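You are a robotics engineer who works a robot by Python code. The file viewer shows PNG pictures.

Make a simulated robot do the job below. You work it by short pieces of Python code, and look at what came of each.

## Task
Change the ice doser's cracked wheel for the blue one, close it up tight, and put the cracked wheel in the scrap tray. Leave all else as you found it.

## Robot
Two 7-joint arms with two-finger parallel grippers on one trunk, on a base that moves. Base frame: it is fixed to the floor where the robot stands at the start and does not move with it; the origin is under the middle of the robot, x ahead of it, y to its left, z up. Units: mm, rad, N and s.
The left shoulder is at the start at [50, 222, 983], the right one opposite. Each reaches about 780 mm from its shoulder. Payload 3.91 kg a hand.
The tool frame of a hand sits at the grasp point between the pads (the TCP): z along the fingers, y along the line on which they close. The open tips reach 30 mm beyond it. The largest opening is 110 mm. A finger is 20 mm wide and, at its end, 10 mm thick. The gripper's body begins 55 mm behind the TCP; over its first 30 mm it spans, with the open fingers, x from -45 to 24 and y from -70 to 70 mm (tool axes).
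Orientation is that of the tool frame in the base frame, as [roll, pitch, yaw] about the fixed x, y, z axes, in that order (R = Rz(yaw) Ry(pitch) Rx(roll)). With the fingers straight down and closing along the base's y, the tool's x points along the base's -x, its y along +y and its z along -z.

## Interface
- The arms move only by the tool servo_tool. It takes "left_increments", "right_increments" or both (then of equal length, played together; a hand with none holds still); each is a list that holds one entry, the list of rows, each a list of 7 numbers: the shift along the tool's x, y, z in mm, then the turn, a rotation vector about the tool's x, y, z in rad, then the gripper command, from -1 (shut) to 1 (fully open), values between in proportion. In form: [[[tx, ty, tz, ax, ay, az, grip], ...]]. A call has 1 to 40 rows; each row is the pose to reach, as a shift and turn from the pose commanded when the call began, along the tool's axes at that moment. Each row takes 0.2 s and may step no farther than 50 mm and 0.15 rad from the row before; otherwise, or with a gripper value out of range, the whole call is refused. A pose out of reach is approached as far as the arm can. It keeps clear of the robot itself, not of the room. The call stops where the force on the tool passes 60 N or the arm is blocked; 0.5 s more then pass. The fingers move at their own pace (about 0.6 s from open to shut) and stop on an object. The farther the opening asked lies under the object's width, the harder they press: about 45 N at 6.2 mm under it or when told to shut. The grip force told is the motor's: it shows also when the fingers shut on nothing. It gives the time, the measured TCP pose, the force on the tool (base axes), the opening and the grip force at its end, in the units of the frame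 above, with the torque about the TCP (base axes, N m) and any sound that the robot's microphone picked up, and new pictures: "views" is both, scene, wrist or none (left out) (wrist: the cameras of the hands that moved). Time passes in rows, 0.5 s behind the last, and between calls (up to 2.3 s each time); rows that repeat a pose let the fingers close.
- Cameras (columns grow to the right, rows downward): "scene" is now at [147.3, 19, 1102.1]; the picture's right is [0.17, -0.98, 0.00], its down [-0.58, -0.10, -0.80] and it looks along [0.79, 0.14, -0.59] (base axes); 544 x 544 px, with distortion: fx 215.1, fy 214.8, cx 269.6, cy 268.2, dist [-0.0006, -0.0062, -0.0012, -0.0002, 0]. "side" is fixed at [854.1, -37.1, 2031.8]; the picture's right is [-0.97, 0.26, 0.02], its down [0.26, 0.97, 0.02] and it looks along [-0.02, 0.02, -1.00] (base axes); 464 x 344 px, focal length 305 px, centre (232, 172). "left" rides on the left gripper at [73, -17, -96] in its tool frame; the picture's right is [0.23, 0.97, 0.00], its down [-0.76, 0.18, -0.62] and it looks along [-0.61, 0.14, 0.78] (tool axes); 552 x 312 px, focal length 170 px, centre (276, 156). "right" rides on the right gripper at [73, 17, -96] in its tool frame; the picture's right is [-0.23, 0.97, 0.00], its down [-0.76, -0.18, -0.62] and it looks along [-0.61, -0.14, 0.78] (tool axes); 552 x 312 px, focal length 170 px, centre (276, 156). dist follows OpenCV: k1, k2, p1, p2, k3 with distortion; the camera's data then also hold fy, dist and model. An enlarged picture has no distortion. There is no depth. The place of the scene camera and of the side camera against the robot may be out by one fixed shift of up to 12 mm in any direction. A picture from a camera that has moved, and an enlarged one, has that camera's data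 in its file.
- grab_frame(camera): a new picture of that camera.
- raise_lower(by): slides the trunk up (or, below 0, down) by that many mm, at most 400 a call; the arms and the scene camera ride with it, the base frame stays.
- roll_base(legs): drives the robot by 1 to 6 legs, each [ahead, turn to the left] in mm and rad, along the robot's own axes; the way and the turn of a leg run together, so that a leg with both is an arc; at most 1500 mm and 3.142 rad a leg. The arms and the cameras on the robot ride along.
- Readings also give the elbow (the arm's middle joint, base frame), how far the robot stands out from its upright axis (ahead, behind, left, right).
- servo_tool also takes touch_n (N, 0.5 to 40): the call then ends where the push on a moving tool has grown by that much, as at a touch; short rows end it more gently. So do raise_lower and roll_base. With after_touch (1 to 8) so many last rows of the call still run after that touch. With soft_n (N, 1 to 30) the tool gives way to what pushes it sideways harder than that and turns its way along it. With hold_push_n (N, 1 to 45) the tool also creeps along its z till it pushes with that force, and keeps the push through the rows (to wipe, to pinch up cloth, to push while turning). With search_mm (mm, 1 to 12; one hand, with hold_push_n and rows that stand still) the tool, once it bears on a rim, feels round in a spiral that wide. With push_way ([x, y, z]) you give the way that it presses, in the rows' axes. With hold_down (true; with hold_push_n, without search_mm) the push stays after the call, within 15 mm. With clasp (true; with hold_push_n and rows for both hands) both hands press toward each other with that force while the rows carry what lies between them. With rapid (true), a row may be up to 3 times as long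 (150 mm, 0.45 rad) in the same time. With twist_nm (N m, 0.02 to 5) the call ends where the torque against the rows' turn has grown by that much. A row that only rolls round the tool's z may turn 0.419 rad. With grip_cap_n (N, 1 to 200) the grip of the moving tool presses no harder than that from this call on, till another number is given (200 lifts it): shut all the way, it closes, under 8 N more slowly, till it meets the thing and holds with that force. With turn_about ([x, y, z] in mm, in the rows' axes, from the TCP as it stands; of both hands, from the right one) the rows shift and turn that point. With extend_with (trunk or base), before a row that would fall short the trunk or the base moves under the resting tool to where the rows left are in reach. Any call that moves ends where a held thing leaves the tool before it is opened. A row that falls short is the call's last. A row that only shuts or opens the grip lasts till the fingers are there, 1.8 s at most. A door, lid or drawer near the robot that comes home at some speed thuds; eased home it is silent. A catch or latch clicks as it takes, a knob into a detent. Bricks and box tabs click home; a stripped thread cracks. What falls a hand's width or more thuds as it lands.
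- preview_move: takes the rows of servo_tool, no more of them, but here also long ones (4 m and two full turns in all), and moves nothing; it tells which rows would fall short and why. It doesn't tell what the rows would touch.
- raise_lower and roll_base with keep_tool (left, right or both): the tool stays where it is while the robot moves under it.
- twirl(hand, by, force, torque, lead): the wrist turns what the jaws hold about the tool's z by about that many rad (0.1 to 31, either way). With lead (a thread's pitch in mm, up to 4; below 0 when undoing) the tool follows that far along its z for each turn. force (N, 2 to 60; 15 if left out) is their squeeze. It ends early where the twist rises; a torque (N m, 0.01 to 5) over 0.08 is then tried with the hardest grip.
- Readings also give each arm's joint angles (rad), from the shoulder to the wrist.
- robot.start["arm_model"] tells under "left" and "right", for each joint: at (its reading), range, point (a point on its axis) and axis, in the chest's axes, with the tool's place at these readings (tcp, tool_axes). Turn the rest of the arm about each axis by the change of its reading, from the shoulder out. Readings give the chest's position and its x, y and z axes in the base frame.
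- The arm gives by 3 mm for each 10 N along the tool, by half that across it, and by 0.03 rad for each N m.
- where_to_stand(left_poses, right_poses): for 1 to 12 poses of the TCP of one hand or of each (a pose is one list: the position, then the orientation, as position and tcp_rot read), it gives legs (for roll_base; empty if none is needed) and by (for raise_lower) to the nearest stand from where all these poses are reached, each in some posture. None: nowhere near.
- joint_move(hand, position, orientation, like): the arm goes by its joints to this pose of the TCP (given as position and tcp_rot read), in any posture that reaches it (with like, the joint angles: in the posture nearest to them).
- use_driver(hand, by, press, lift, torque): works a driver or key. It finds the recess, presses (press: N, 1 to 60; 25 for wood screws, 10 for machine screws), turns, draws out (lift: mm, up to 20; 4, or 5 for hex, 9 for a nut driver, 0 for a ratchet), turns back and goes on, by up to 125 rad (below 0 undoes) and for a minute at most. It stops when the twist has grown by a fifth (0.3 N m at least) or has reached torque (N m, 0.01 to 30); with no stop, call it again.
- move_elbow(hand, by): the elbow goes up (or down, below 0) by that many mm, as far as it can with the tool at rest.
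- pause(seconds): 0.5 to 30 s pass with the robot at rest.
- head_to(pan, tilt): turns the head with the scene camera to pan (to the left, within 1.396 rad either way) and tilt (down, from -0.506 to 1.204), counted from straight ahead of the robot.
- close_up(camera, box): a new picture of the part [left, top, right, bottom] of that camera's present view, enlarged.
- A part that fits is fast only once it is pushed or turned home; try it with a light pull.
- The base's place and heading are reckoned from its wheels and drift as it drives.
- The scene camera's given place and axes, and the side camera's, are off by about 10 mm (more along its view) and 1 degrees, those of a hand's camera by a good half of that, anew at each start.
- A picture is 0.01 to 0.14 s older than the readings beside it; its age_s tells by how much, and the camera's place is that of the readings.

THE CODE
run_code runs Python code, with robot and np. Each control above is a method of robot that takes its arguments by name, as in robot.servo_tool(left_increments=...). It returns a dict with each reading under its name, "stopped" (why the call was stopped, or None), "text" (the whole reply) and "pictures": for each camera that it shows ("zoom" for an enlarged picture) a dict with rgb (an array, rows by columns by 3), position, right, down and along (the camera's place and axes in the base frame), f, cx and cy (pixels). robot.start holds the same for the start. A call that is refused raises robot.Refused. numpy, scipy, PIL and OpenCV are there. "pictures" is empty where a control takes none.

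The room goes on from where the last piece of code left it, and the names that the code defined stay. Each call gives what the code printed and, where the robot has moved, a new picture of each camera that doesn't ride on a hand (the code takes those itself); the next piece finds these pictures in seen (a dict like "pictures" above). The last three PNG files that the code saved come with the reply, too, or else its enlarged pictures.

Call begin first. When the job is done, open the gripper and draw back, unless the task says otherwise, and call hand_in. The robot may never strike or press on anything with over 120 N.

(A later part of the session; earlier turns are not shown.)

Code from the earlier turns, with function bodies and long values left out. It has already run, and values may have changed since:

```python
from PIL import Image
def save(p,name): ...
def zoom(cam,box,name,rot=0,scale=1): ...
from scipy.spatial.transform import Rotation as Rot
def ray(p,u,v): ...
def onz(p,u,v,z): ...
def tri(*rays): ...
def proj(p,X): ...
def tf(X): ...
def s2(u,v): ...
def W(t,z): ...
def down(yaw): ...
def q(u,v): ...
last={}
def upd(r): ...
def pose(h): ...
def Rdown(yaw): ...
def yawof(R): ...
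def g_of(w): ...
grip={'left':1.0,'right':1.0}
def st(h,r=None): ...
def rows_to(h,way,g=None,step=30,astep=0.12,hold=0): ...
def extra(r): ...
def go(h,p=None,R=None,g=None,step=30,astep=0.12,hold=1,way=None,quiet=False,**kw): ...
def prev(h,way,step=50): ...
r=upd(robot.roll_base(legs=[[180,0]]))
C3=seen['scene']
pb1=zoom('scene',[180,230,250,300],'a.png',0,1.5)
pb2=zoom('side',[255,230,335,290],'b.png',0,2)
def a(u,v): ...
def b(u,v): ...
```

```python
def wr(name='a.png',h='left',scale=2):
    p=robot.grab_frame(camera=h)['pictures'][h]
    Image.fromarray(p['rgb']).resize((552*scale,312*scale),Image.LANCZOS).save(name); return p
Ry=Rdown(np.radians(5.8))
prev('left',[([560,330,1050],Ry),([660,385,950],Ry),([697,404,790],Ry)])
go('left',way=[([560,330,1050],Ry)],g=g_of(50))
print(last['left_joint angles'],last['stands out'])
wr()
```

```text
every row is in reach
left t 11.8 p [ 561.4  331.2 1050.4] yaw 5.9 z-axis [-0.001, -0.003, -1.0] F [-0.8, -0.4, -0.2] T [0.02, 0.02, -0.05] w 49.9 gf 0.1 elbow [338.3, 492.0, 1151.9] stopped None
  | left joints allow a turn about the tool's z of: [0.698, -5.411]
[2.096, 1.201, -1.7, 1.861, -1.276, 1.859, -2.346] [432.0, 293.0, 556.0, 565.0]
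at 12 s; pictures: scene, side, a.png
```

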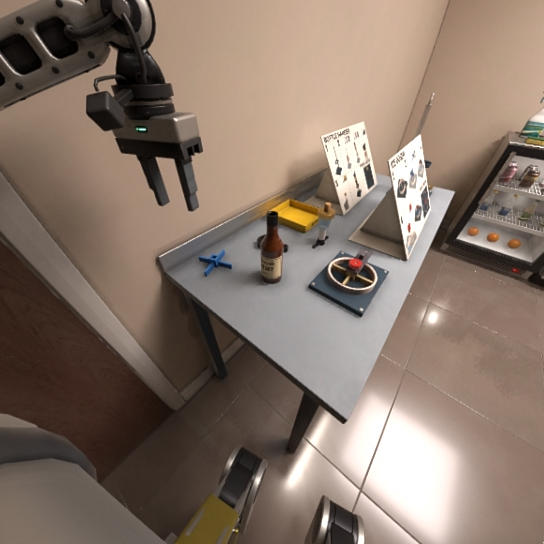

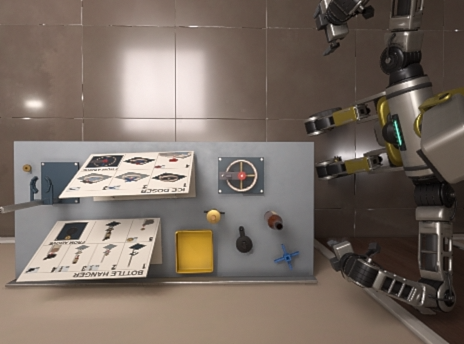

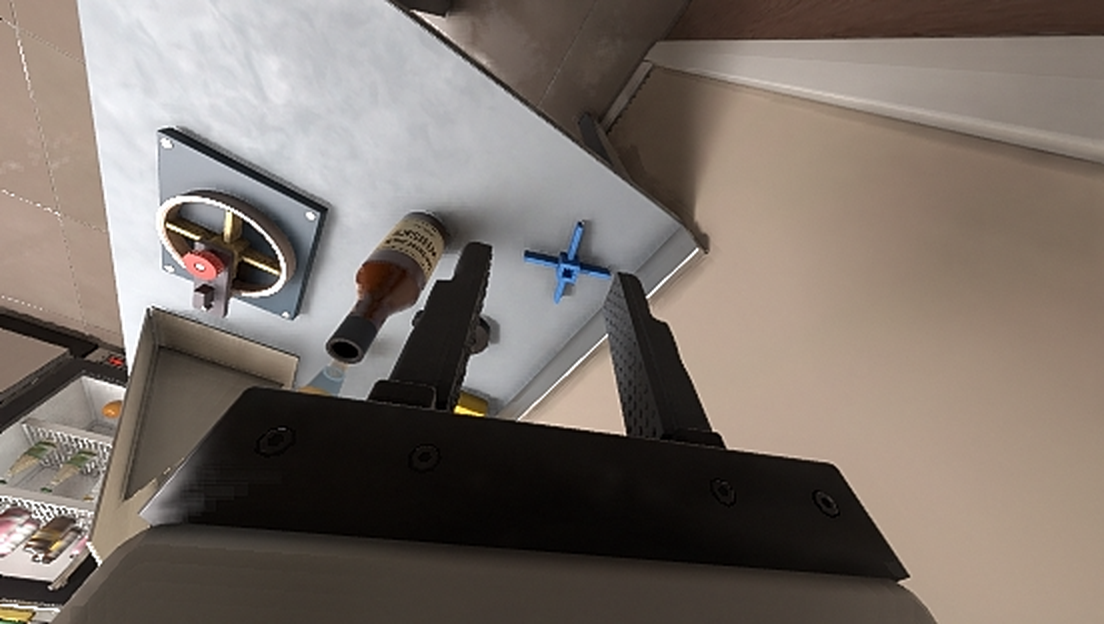

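```python
r=upd(robot.move_elbow(hand='left',by=80)); st('left'); extra(r); print(last['left_joint angles'],last['stands out'],tf(last['left_elbow']))
```

```text
left t 13.3 p [ 561.4  330.8 1051.4] yaw 5.9 z-axis [-0.001, -0.002, -1.0] F [-0.5, 0.0, -0.2] T [0.03, 0.04, 0.04] w 49.9 gf 0.1 elbow [311.3, 468.6, 1234.3] stopped None
[2.726, 1.025, -2.525, 1.861, -1.054, 1.552, -2.475] [431.0, 293.0, 544.0, 565.0] [-273.27  454.26]
at 13 s; pictures: scene, side
```

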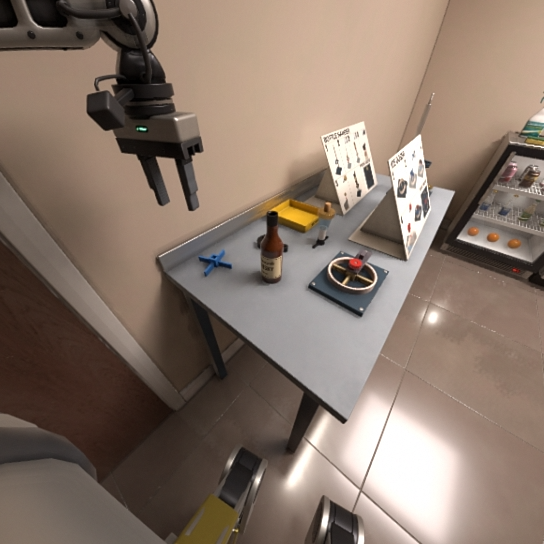

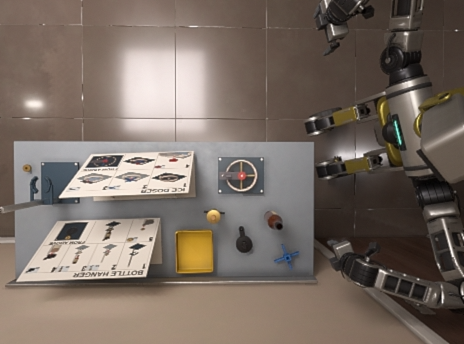

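```python
for p in ([610,340,1000],[650,360,950],[670,380,900]):
    r=go('left',p,Ry,step=20); print(last['left_joint angles'],tf(last['left_elbow']))
    if r['stopped'] or tf(last['left_elbow'])[1]>490: break
L1=wr()
zoom('scene',[130,100,330,300],'b.png',0,1.5)
```

```text
left t 14.7 p [609.3 338.8 997.4] yaw 5.8 z-axis [0.003, 0.001, -1.0] F [-0.1, -0.7, 0.1] T [0.0, 0.04, -0.02] w 49.9 gf 0.0 elbow [353.5, 473.2, 1197.4] stopped None
  | left joints allow a turn about the tool's z of: [0.524, -5.585]
[2.342, 1.042, -2.272, 1.726, -1.218, 1.511, -2.498] [-233.57  469.3 ]
left t 16.1 p [651.5 360.9 950.8] yaw 5.8 z-axis [-0.0, 0.002, -1.0] F [0.4, 1.4, 0.1] T [0.02, -0.02, 0.0] w 49.9 gf 0.1 elbow [384.8, 464.7, 1168.0] stopped None
  | left joints allow a turn about the tool's z of: [0.349, -5.585]
[2.098, 1.002, -2.157, 1.532, -1.288, 1.456, -2.606] [-201.14  468.93]
left t 17.1 p [671.6 380.2 899. ] yaw 5.8 z-axis [-0.0, 0.002, -1.0] F [0.5, -1.2, -0.5] T [-0.01, -0.01, -0.01] w 49.9 gf 0.0 elbow [401.0, 461.9, 1142.7] stopped None
  | left joints allow a turn about the tool's z of: [0.349, -5.76]
[1.929, 0.986, -2.112, 1.419, -1.337, 1.368, -2.683] [-184.76  470.29]
at 17 s; pictures: scene, side, a.png, b.png
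```

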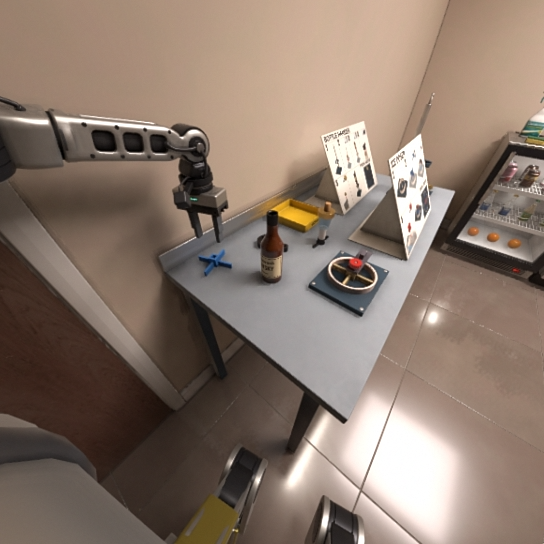

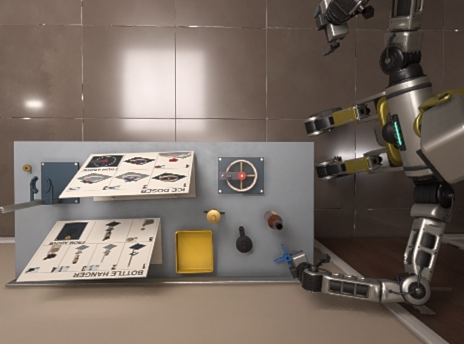

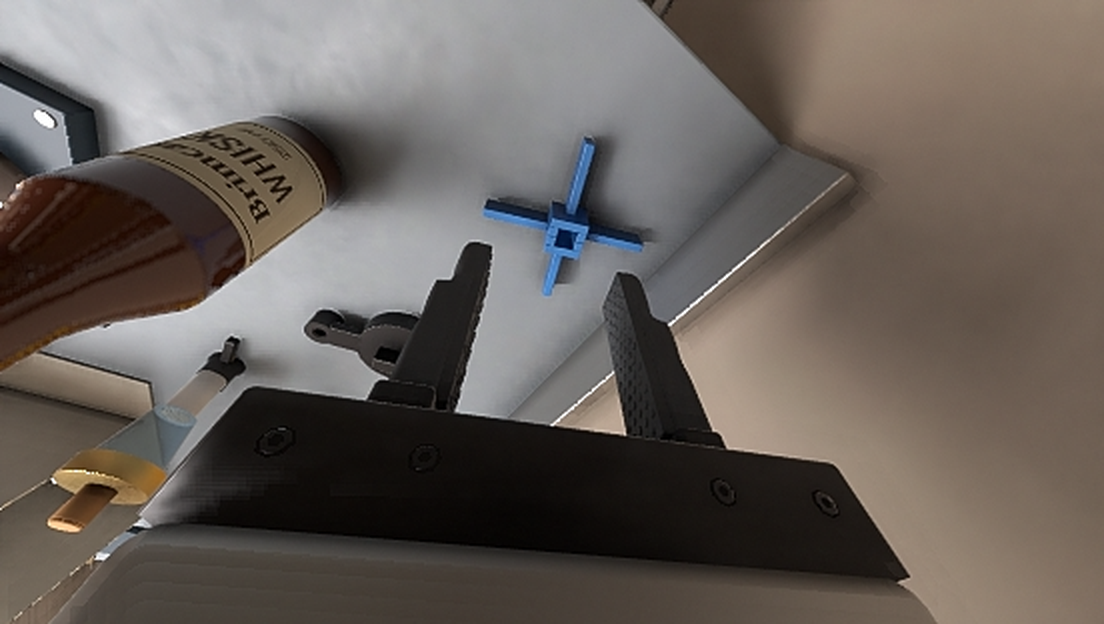

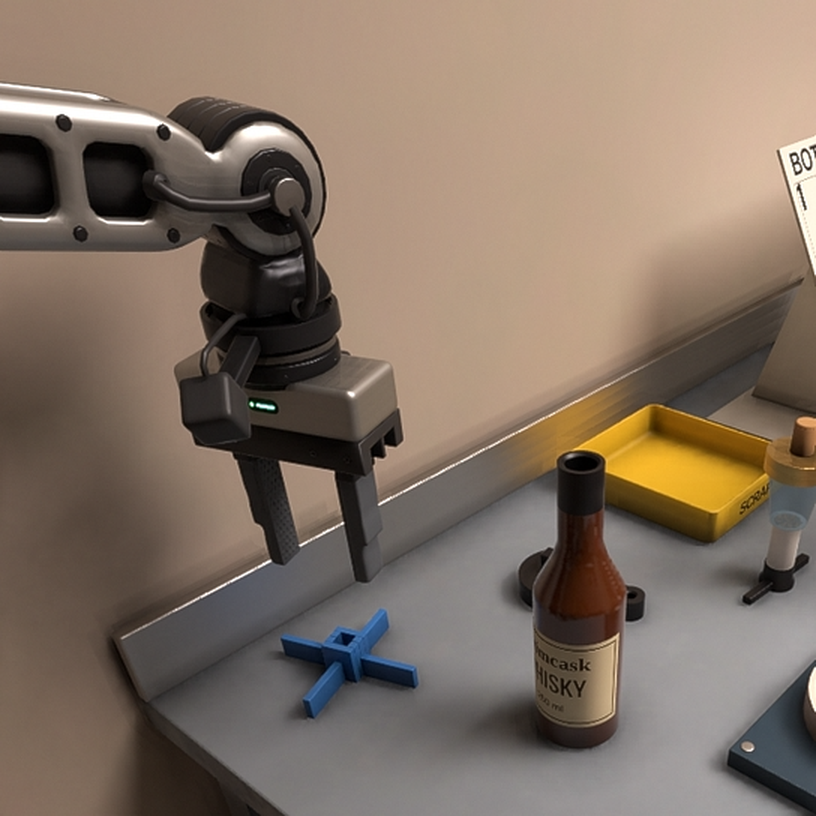

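```python
L1z=zoom('left',[215,60,345,160],'a.png',0,2)
print({k:v for k,v in L1z.items() if k!='rgb'},L1z['rgb'].shape)
p,R=pose('left'); P1=(p,R)
for t in ([10,25,30],[-10,25,30],[10,35,30],[10,-25,30],[-10,-25,30],[10,-35,30]):
    print(t,proj(L1z,p+R@np.array(t))*2)
print(R.T@(L1z['position']-p),R.T@L1z['right'],R.T@L1z['down'],R.T@L1z['along'])
```

```text
{'position': array([598. , 357.4, 994.4]), 'right': array([-0.32,  0.95, -0.  ]), 'down': array([0.74, 0.25, 0.62]), 'along': array([ 0.59,  0.2 , -0.78]), 'f': 531.5, 'cx': 263.5, 'cy': 299.5, 'age_s': 0.087} (312, 552, 3)
[10, 25, 30] [708.56 444.59]
[-10, 25, 30] [663.42 560.76]
[10, 35, 30] [778.27 459.23]
[10, -25, 30] [338.73 366.91]
[-10, -25, 30] [321.63 494.84]
[10, -35, 30] [260.2  350.42]
[ 75.53 -15.07 -95.42] [0.23 0.97 0.  ] [-0.76  0.18 -0.62] [-0.61  0.14  0.78]
at 17 s; pictures: a.png
```

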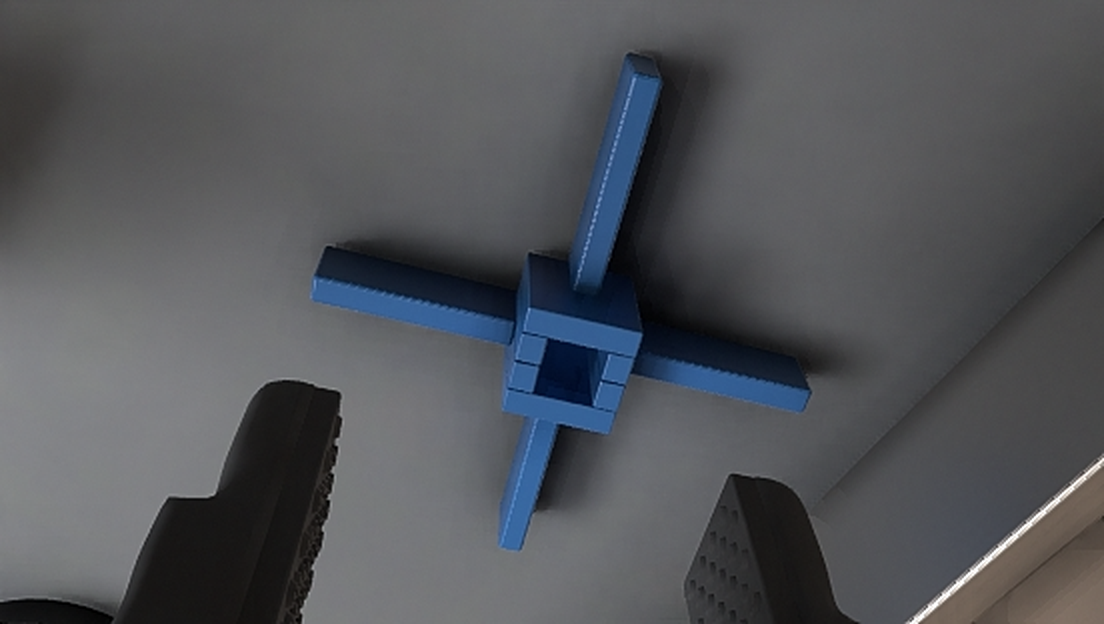

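```python
for i in range(4):
    r=upd(robot.pause(seconds=0.5)); st('left'); print(last['chest position'],last['robot x, y, heading'],last['chest axes'])
    pp=robot.grab_frame(camera='left')['pictures']['left']; p,R=pose('left'); print(pp['position'],R.T@(pp['position']-p))
```

```text
left t 17.6 p [671.5 380.3 899.2] yaw 5.8 z-axis [0.002, 0.002, -1.0] F [-0.1, 0.0, 0.4] T [0.0, 0.0, -0.03] w 49.9 gf 0.1 elbow [398.9, 463.3, 1142.3] stopped None
[176.0, 0.1, 1089.4] [175.8, -2.8, -0.0] [[1.0, -0.003, 0.0], [0.003, 1.0, 0.0], [0.0, 0.0, 1.0]]
[597.9 357.4 994.5] [ 75.35 -15.17 -95.48]
left t 18.1 p [671.5 380.3 899.3] yaw 5.8 z-axis [0.002, 0.002, -1.0] F [-0.6, 0.1, 0.0] T [0.01, -0.02, -0.01] w 49.9 gf 0.1 elbow [398.9, 463.3, 1142.3] stopped None
[176.0, 0.1, 1089.4] [175.8, -2.8, -0.0] [[1.0, -0.003, 0.0], [0.003, 1.0, 0.0], [0.0, 0.0, 1.0]]
[597.8 357.5 994.6] [ 75.44 -15.06 -95.48]
left t 18.6 p [671.5 380.3 899.2] yaw 5.8 z-axis [0.002, 0.002, -1.0] F [-0.2, 0.2, 0.1] T [0.0, 0.03, 0.02] w 49.9 gf 0.1 elbow [398.9, 463.3, 1142.3] stopped None
[176.0, 0.1, 1089.4] [175.8, -2.8, -0.0] [[1.0, -0.003, 0.0], [0.003, 1.0, 0.0], [0.0, 0.0, 1.0]]
[597.8 357.5 994.6] [ 75.44 -15.06 -95.58]
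left t 19.1 p [671.5 380.3 899.2] yaw 5.8 z-axis [0.002, 0.002, -1.0] F [0.1, 0.3, 0.2] T [-0.02, 0.01, 0.0] w 49.9 gf 0.0 elbow [398.9, 463.3, 1142.3] stopped None
[176.0, 0.1, 1089.4] [175.8, -2.8, -0.0] [[1.0, -0.003, 0.0], [0.003, 1.0, 0.0], [0.0, 0.0, 1.0]]
[597.8 357.5 994.6] [ 75.44 -15.06 -95.58]
at 19 s; pictures: scene, side
```

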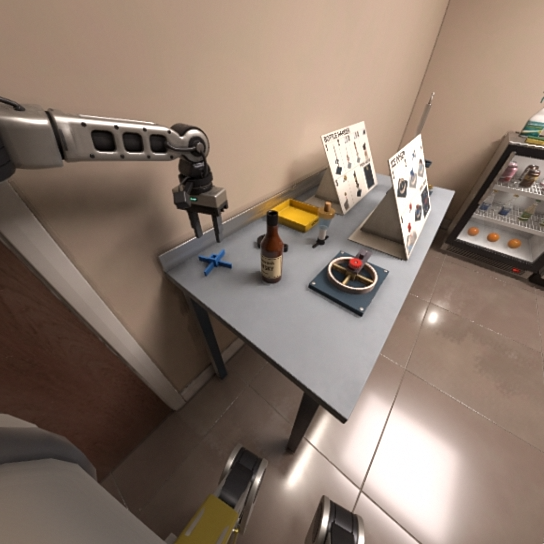

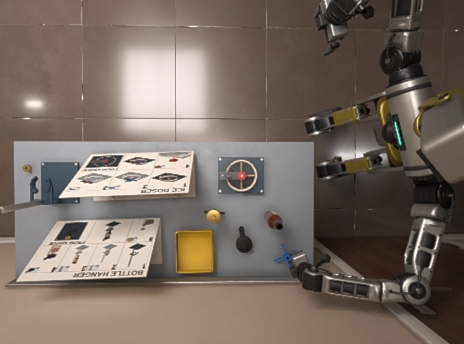

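```python
from scipy.optimize import least_squares
p,R=pose('left')
# nominal camera in tool frame
Rc0=np.array([R.T@L1z['right'],R.T@L1z['down'],R.T@L1z['along']]).T
u_,s_,vt_=np.linalg.svd(Rc0);Rc0=u_@vt_
print(np.round(Rc0,4).tolist())
tc0=np.array([73,-17,-96.])
def camT(pic,tc,Rc):  # picture expressed in tool frame
    return dict(position=np.array(tc),right=Rc[:,0],down=Rc[:,1],along=Rc[:,2],f=pic['f'],cx=pic['cx'],cy=pic['cy'])
obs=[([10,25,30],(731,475)),([-10,25,30],(684,585)),([10,-25,30],(341,392))]
def res(t): 
    c=camT(L1z,t,Rc0); return np.concatenate([proj(c,X)*2-np.array(uv) for X,uv in obs])
s=least_squares(res,tc0);print(s.x,s.fun)
def camW(pic,P,tc,Rc):
    p,R=P; M=R@Rc
    return dict(position=p+R@tc,right=M[:,0],down=M[:,1],along=M[:,2],f=pic['f'],cx=pic['cx'],cy=pic['cy'])
for tc in (tc0,s.x):
    c=camW(L1z,(p,R),tc,Rc0)
    Q=np.array([onz(c,u/2,v/2,771) for u,v in ((525,307),(642,331),(610,434),(502,411))]);print(Q,Q.mean(0))
    T=np.array([onz(c,u/2,v/2,759) for u,v in ((648,76),(510,549),(314,289),(806,401))]);print(T,T.mean(0),np.linalg.norm(T[0]-T[1]),np.linalg.norm(T[2]-T[3]))
    d=T[1]-T[0];e=T[3]-T[2];print(np.degrees(np.arctan2(d[1],d[0])),np.degrees(np.arctan2(e[1],e[0])))
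    print(tf(onz(c,810/2,512/2,741)),tf(onz(c,1104/2,220/2,741)))
```

```text
[[0.2269, -0.7636, -0.6045], [0.9739, 0.1794, 0.1389], [0.0024, -0.6203, 0.7844]]
[ 74.16 -16.59 -87.53] [-0.14 -3.88 -2.11  5.58  1.98 -1.18]
[[691.09 386.14 771.  ]
 [687.9  412.78 771.  ]
 [714.66 415.72 771.  ]
 [717.2  389.33 771.  ]] [702.71 400.99 771.  ]
[[641.08 395.52 759.  ]
 [762.91 406.32 759.  ]
 [707.62 340.41 759.  ]
 [696.42 461.26 759.  ]] [702.01 400.88 759.  ] 122.31411420360001 121.37361840533259
5.067870212860203 95.29723867110312
[132.13 578.72] [ 31.74 579.56]
[[686.48 385.31 771.  ]
 [683.41 410.93 771.  ]
 [709.16 413.76 771.  ]
 [711.61 388.37 771.  ]] [697.67 399.59 771.  ]
[[638.44 394.4  759.  ]
 [755.9  404.82 759.  ]
 [702.6  341.27 759.  ]
 [691.8  457.78 759.  ]] [697.18 399.57 759.  ] 117.92295474646946 117.0162233836954
5.067870212860217 95.29723867110314
[127.67 573.35] [ 30.63 574.17]
at 19 s; pictures: none, as the robot has not moved
```

```python
cmd={'left':pose('left'),'right':pose('right')}
def sync(h): cmd[h]=pose(h)
def rows_to(h,way,g=None,step=30,astep=0.12,hold=0):
    p0,R0=cmd[h]; rows=[]; pa,Ra=p0,R0
    g=grip[h] if g is None else g
    for pb,Rb in way:
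        pb=pa if pb is None else np.array(pb,float); Rb=Ra if Rb is None else Rb
        rv=Rot.from_matrix(Ra.T@Rb).as_rotvec()
        n=max(1,int(np.ceil(max(np.linalg.norm(pb-pa)/step,np.linalg.norm(rv)/astep)-1e-6)))
        for i in range(1,n+1):
            p=pa+(pb-pa)*i/n; R=Ra@Rot.from_rotvec(rv*i/n).as_matrix()
            rows.append([*map(float,R0.T@(p-p0)),*map(float,Rot.from_matrix(R0.T@R).as_rotvec()),g])
        pa,Ra=pb,Rb
    rows+= [rows[-1]]*hold
    return rows
def go(h,p=None,R=None,g=None,step=30,astep=0.12,hold=2,way=None,quiet=False,**kw):
    rows=rows_to(h,way or [(p,R)],g,step,astep,hold)
    assert len(rows)<=40,len(rows)
    r=upd(robot.servo_tool(**{h+'_increments':[rows]},**kw))
    if g is not None: grip[h]=g
    p0,R0=cmd[h]; e=np.array(rows[-1])
    cmd[h]=(p0+R0@e[:3],R0@Rot.from_rotvec(e[3:6]).as_matrix())
    pm,Rm=pose(h); dp=pm-cmd[h][0]; dr=Rot.from_matrix(Rm@cmd[h][1].T).as_rotvec()
    if r['stopped'] or any(k in kw for k in('hold_push_n','soft_n','search_mm')) or np.linalg.norm(dp)>6:
        sync(h); print('  (resynced)')
    if not quiet: st(h); print('   meas-cmd',dp,np.round(dr,4).tolist()); extra(r)
    return r
def extra(r):
    import re
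    for l in r['text'].split('\n'):
        if not re.match(r'(time_s|left_|right_|trunk travel|robot x|stands out|chest|head pan|left joints allow|right joints allow)',l): print('  |',l)
def shot(box=None,name=None,h='left',scale=2):
    if box is None: pic=robot.grab_frame(camera=h)['pictures'][h]
    else: pic=robot.close_up(camera=h,box=box)['pictures']['zoom']
    if name: Image.fromarray(pic['rgb']).resize((pic['rgb'].shape[1]*scale,pic['rgb'].shape[0]*scale),Image.LANCZOS).save(name)
    pic=dict(pic); pic['P']=pose(h); pic['cmd']=cmd[h]; return pic
L1z['P']=L1z['cmd']=pose('left')
go('left',[650,385,850],Ry,step=20); L2z=shot([195,70,365,190],'a.png')
go('left',[696,398,850],Ry,step=15); L3z=shot([195,50,365,170],'b.png')
print(tf(last['left_elbow']))
```

```text
left t 20.2 p [648.4 382.8 851.7] yaw 5.8 z-axis [0.002, 0.002, -1.0] F [0.6, -0.4, 0.0] T [0.03, -0.01, 0.01] w 49.9 gf 0.1 elbow [384.7, 472.4, 1125.6] stopped None
   meas-cmd [-1.6 -2.2  1.7] [0.0018, -0.0018, 0.0004]
left t 21.6 p [692.8 396.1 850.6] yaw 5.8 z-axis [-0.002, 0.0, -1.0] F [-0.3, 0.0, 0.1] T [-0.02, 0.0, 0.02] w 49.9 gf 0.0 elbow [419.2, 445.7, 1117.1] stopped None
   meas-cmd [-3.2 -1.9  0.6] [0.0004, 0.002, 0.0004]
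[-163.07  459.17]
at 22 s; pictures: scene, side, a.png, b.png
```

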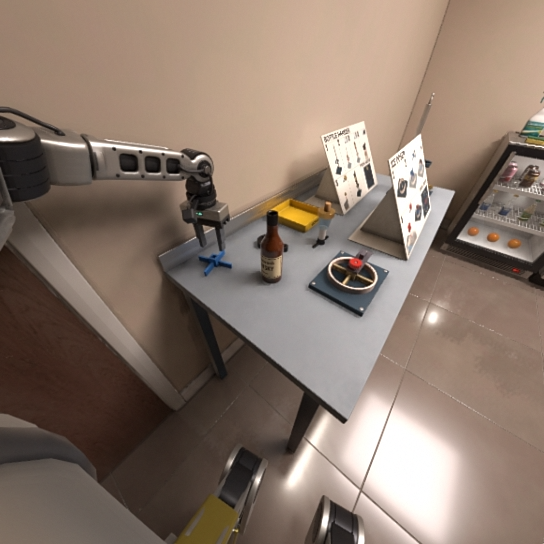

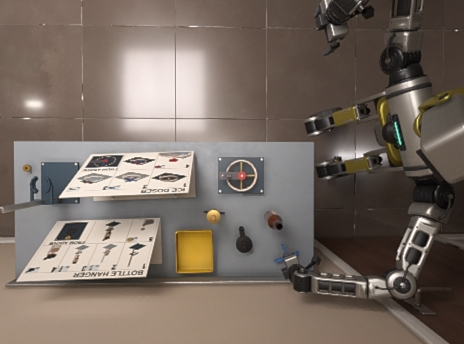

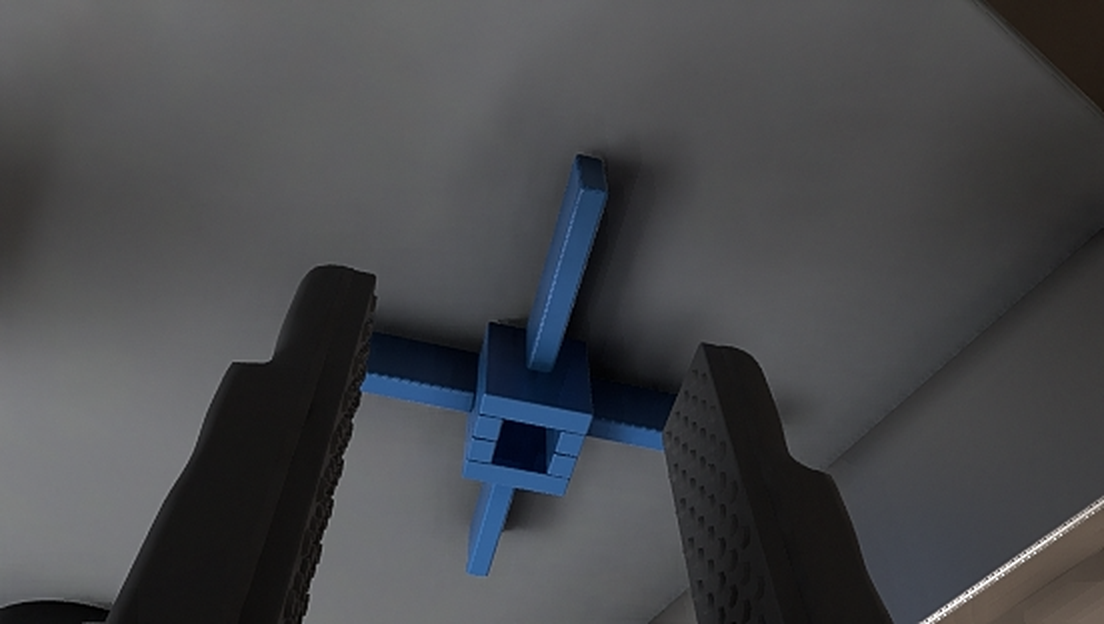

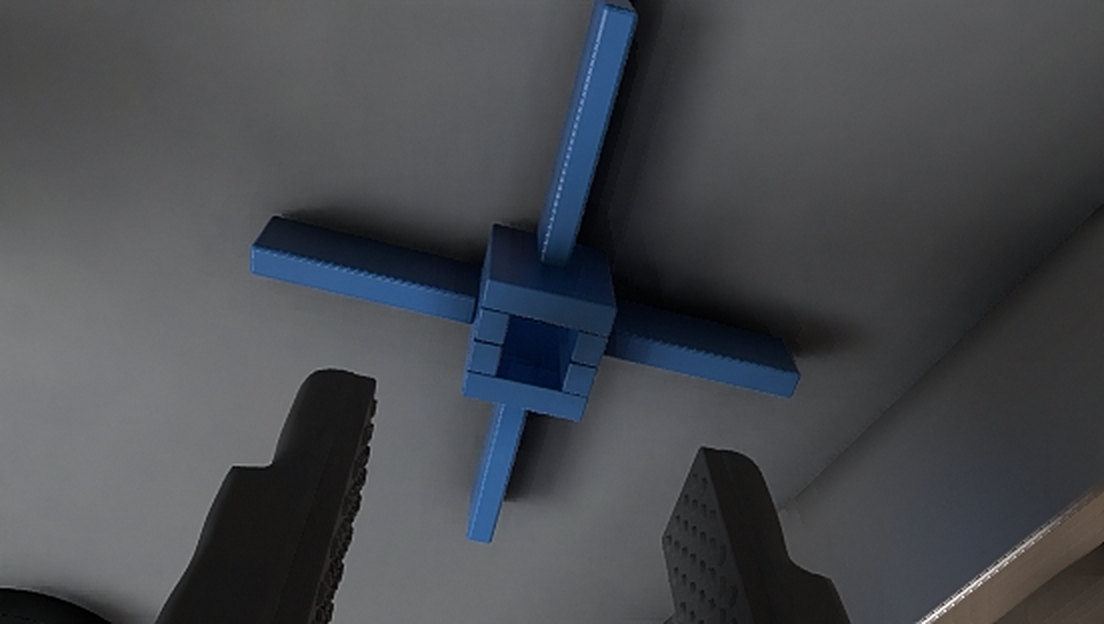

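```python
tc1=s.x.copy()
o1=((525,307),(642,331),(610,434),(502,411),(648,76),(510,549))
o2=((481,394),(593,416),(565,495),(463,474),(593,192),(478,575))
o3=((483,280),(616,307),(581,421),(463,395),(622,8),(480,541))
for key in ('P','cmd'):
    cs=[camW(L,L[key],tc1,Rc0) for L in (L1z,L2z,L3z)]
    X=[]
    for i in range(6):
        x,e=tri(*[ray(c,o[i][0]/2,o[i][1]/2) for c,o in zip(cs,(o1,o2,o3))]);X.append(x);print(x,np.round(e,2))
    X=np.array(X);print(key,X[:4].mean(0),np.linalg.norm(X[0]-X[1]),np.linalg.norm(X[1]-X[2]),np.linalg.norm(X[4]-X[5]))
```

```text
[678.42 382.68 789.99] [0.35 0.07 0.33]
[674.7  405.61 792.22] [0.41 0.08 0.36]
[699.37 408.78 789.19] [0.46 0.03 0.48]
[702.67 385.83 787.02] [0.54 0.2  0.59]
[634.34 390.76 780.54] [0.38 0.26 0.4 ]
[742.54 400.83 777.55] [0.49 0.18 0.66]
P [688.79 395.73 789.6 ] 23.337489798203677 25.05471060890316 108.70810722199552
[682.17 384.55 784.64] [1.52 0.7  1.04]
[678.13 407.99 787.37] [1.5  0.71 1.08]
[703.13 411.11 784.72] [1.23 0.6  0.99]
[706.81 387.73 782.02] [1.25 0.53 0.9 ]
[637.12 393.04 773.74] [1.61 0.69 0.95]
[747.08 402.92 773.03] [1.22 0.58 0.93]
cmd [692.56 397.84 784.69] 23.939582007226658 25.335517764065067 110.4110428857615
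at 22 s; pictures: none, as the robot has not moved
```

```python
Ry=Rdown(np.radians(5.3))
go('left',[692.3,397.6,830],Ry,g=g_of(40),step=10)
L4z=shot([195,70,365,190],'a.png')
go('left',[692.3,397.6,785],Ry,step=2,hold=0,touch_n=3)
L5z=shot([195,70,365,190],'b.png')
zoom('scene',[175,195,255,290],'c.png',0,1.5)
```

```text
left t 22.7 p [691.2 396.6 829.7] yaw 5.3 z-axis [-0.001, -0.002, -1.0] F [0.0, -0.2, 0.0] T [-0.03, 0.0, -0.01] w 40.1 gf 0.1 elbow [418.8, 446.1, 1112.1] stopped None
   meas-cmd [-1.1 -1.  -0.3] [-0.0017, 0.0008, 0.0001]
  (resynced)
left t 26.1 p [689.8 396.  807.6] yaw 5.3 z-axis [-0.001, -0.002, -1.0] F [-0.3, 0.4, 0.8] T [-0.01, -0.01, 0.01] w 40.1 gf 0.1 elbow [427.1, 444.7, 1104.0] stopped stopped in row 14 (left hand): the force on the tool changed by as much as was asked; the commanded pose now lies on the row's line, as far along as the tool got
   meas-cmd [-2.5 -1.6 22.6] [-0.0017, 0.0008, 0.0001]
  | stopped in row 14 (left hand): the force on the tool changed by as much as was asked; the commanded pose now lies on the row's line, as far along as the tool got
at 26 s; pictures: scene, side, a.png, b.png, c.png
```

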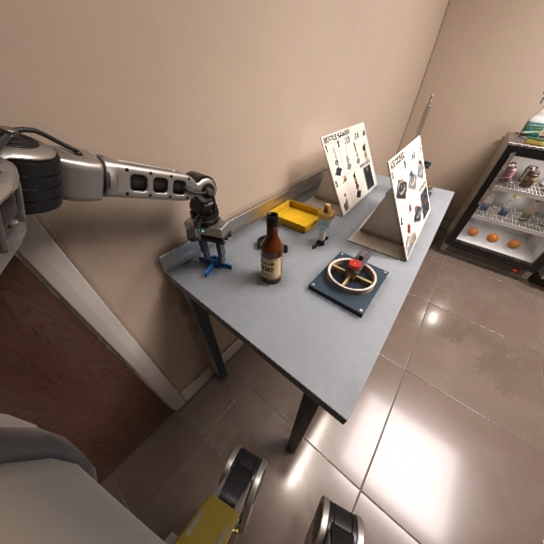

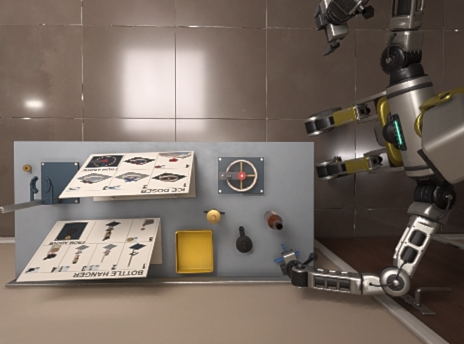

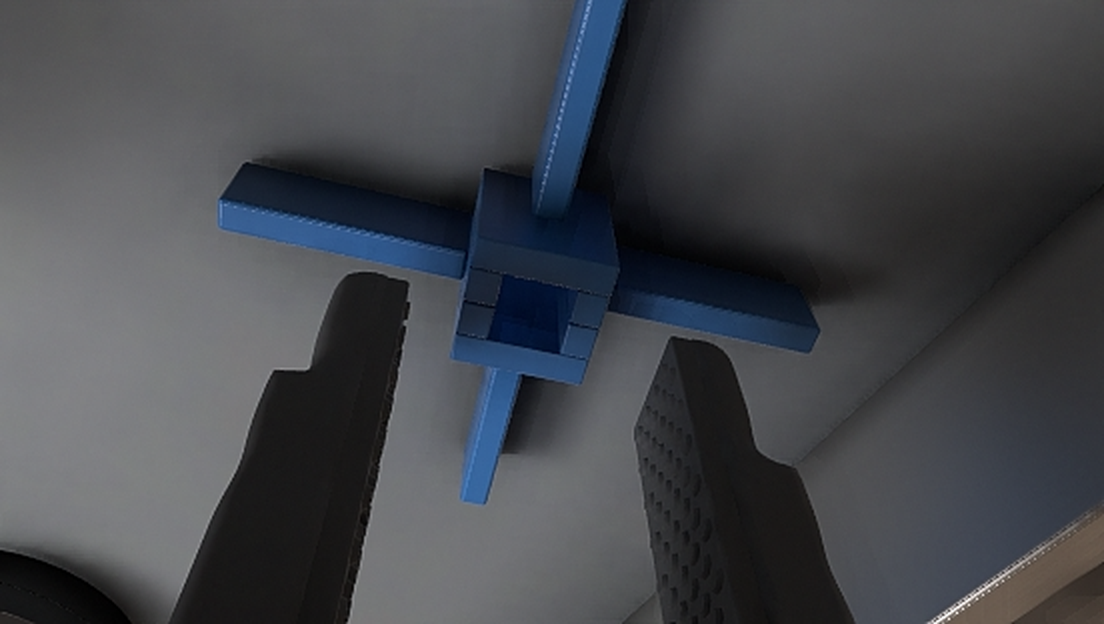

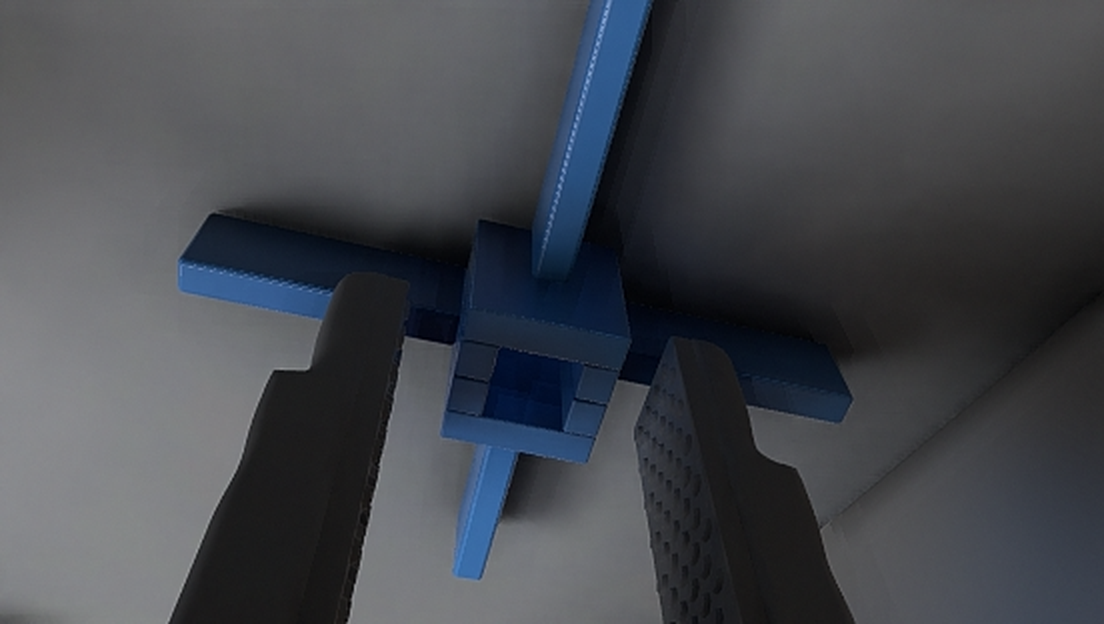

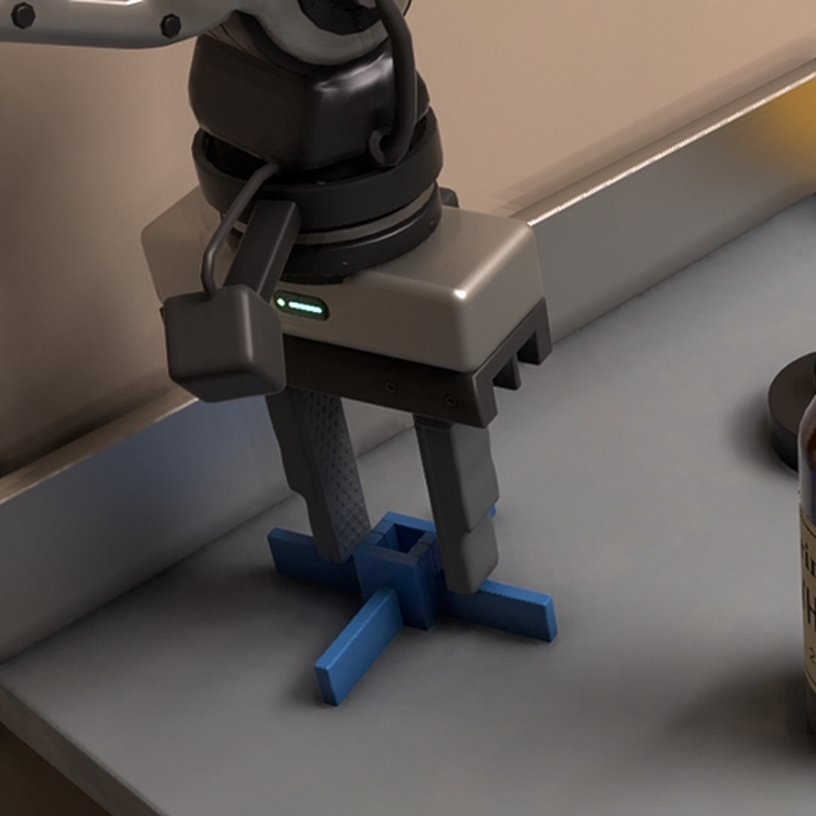

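```python
p,_=cmd['left']
go('left',p+[0,0,1.2],Ry,step=2,hold=0)
go('left',g=-1,hold=3,grip_cap_n=30)
G1=shot([195,70,365,190],'a.png')
p,_=cmd['left']
go('left',p+[0,0,25],step=6)
G2=shot([195,70,365,190],'b.png')
zoom('scene',[175,195,255,290],'c.png',0,1.5)
```

```text
left t 26.5 p [689.6 397.  808.3] yaw 5.3 z-axis [-0.001, -0.002, -1.0] F [0.6, 0.1, 0.0] T [0.04, -0.05, 0.03] w 40.1 gf 0.0 elbow [428.3, 445.0, 1105.0] stopped None
   meas-cmd [-0.2  1.  -0.5] [-0.0017, 0.0008, 0.0001]
left t 28.1 p [689.6 396.9 808.4] yaw 5.3 z-axis [-0.001, -0.002, -1.0] F [0.6, 0.2, -0.1] T [0.04, 0.0, 0.02] w 23.6 gf 26.5 elbow [428.3, 445.0, 1105.0] stopped None
   meas-cmd [-0.2  0.9 -0.4] [-0.0017, 0.0008, 0.0001]
  (resynced)
left t 30.4 p [689.7 395.6 833.4] yaw 5.3 z-axis [-0.001, -0.002, -1.0] F [0.3, 1.1, 0.4] T [-0.03, 0.02, 0.01] w 1.0 gf 0.0 elbow [422.3, 449.3, 1114.7] stopped stopped in row 7 (left hand): the held thing left the tool; the commanded pose is now the measured one
   meas-cmd [-0.1 -0.4 -0.4] [-0.0017, 0.0008, 0.0001]
  | stopped in row 7 (left hand): the held thing left the tool; the commanded pose is now the measured one
at 30 s; pictures: scene, side, a.png, b.png, c.png
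```

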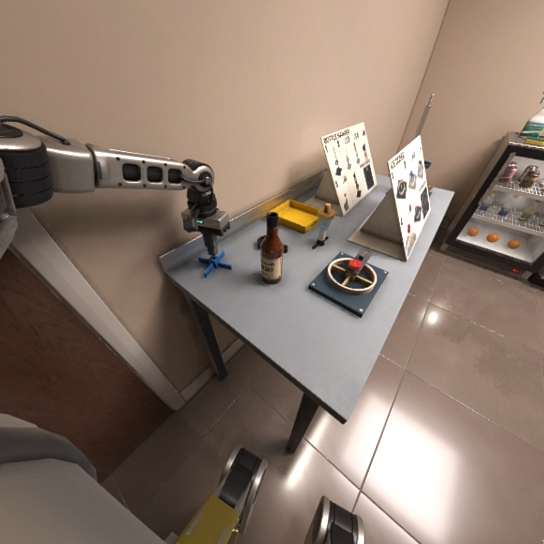

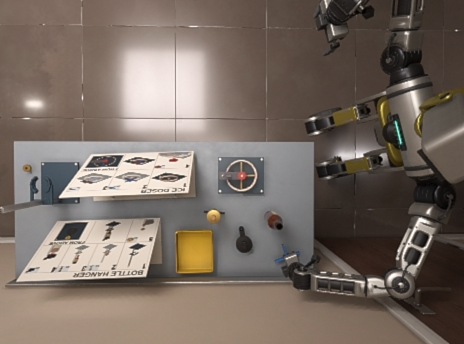

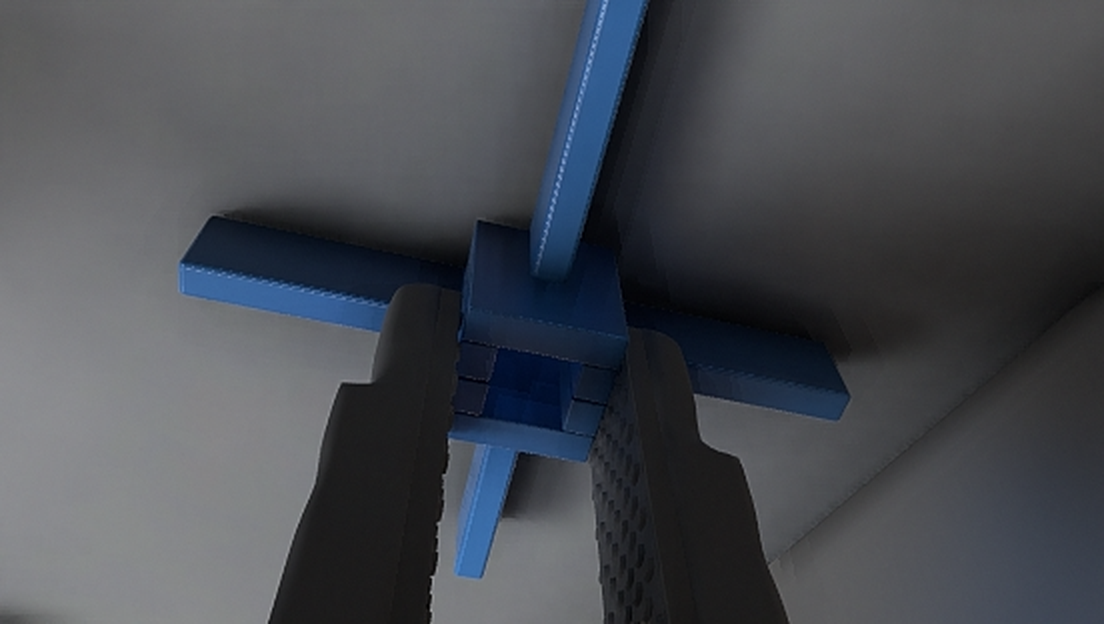

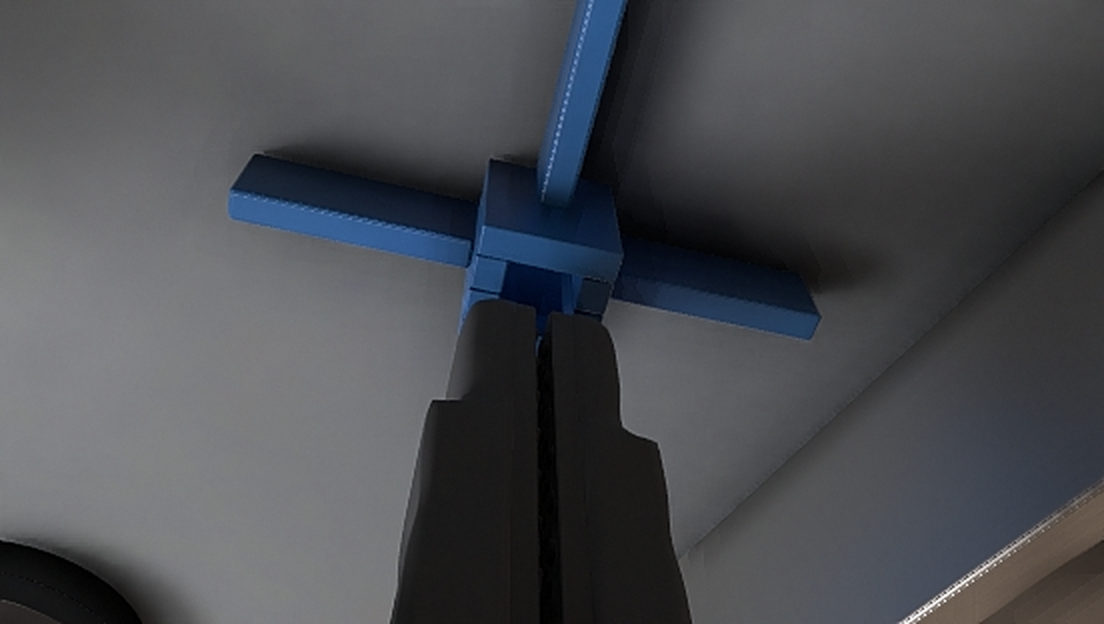

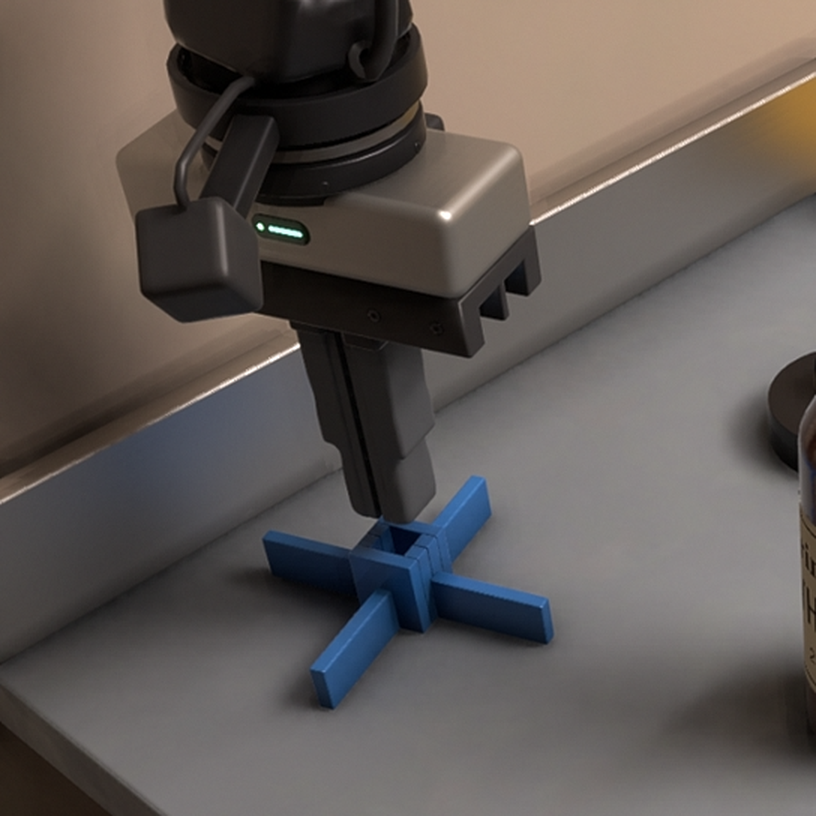

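```python
u=np.array([np.cos(np.radians(5.3)),np.sin(np.radians(5.3)),0])
hub=np.array([689.3,396.6,0])
go('left',hub-27*u+[0,0,833],Ry,g=g_of(26),step=10)
go('left',hub-27*u+[0,0,812],Ry,step=7)
G3=shot([195,70,365,190],'a.png')
zoom('scene',[175,195,255,290],'c.png',0,1.5)
```

```text
left t 31.5 p [662.6 393.7 834.6] yaw 5.3 z-axis [0.001, -0.001, -1.0] F [-0.1, 0.1, 0.0] T [0.0, -0.01, 0.0] w 25.5 gf 0.0 elbow [398.3, 467.0, 1116.8] stopped None
   meas-cmd [ 0.18 -0.41  1.6 ] [-0.0015, -0.0011, 0.0001]
left t 32.6 p [661.  394.6 812.9] yaw 5.3 z-axis [-0.001, -0.002, -1.0] F [-0.7, -0.4, 0.3] T [-0.02, 0.0, 0.05] w 25.5 gf 0.0 elbow [403.1, 463.8, 1109.0] stopped None
   meas-cmd [-1.42  0.49  0.9 ] [-0.0017, 0.0008, 0.0001]
at 33 s; pictures: scene, side, a.png, c.png
```

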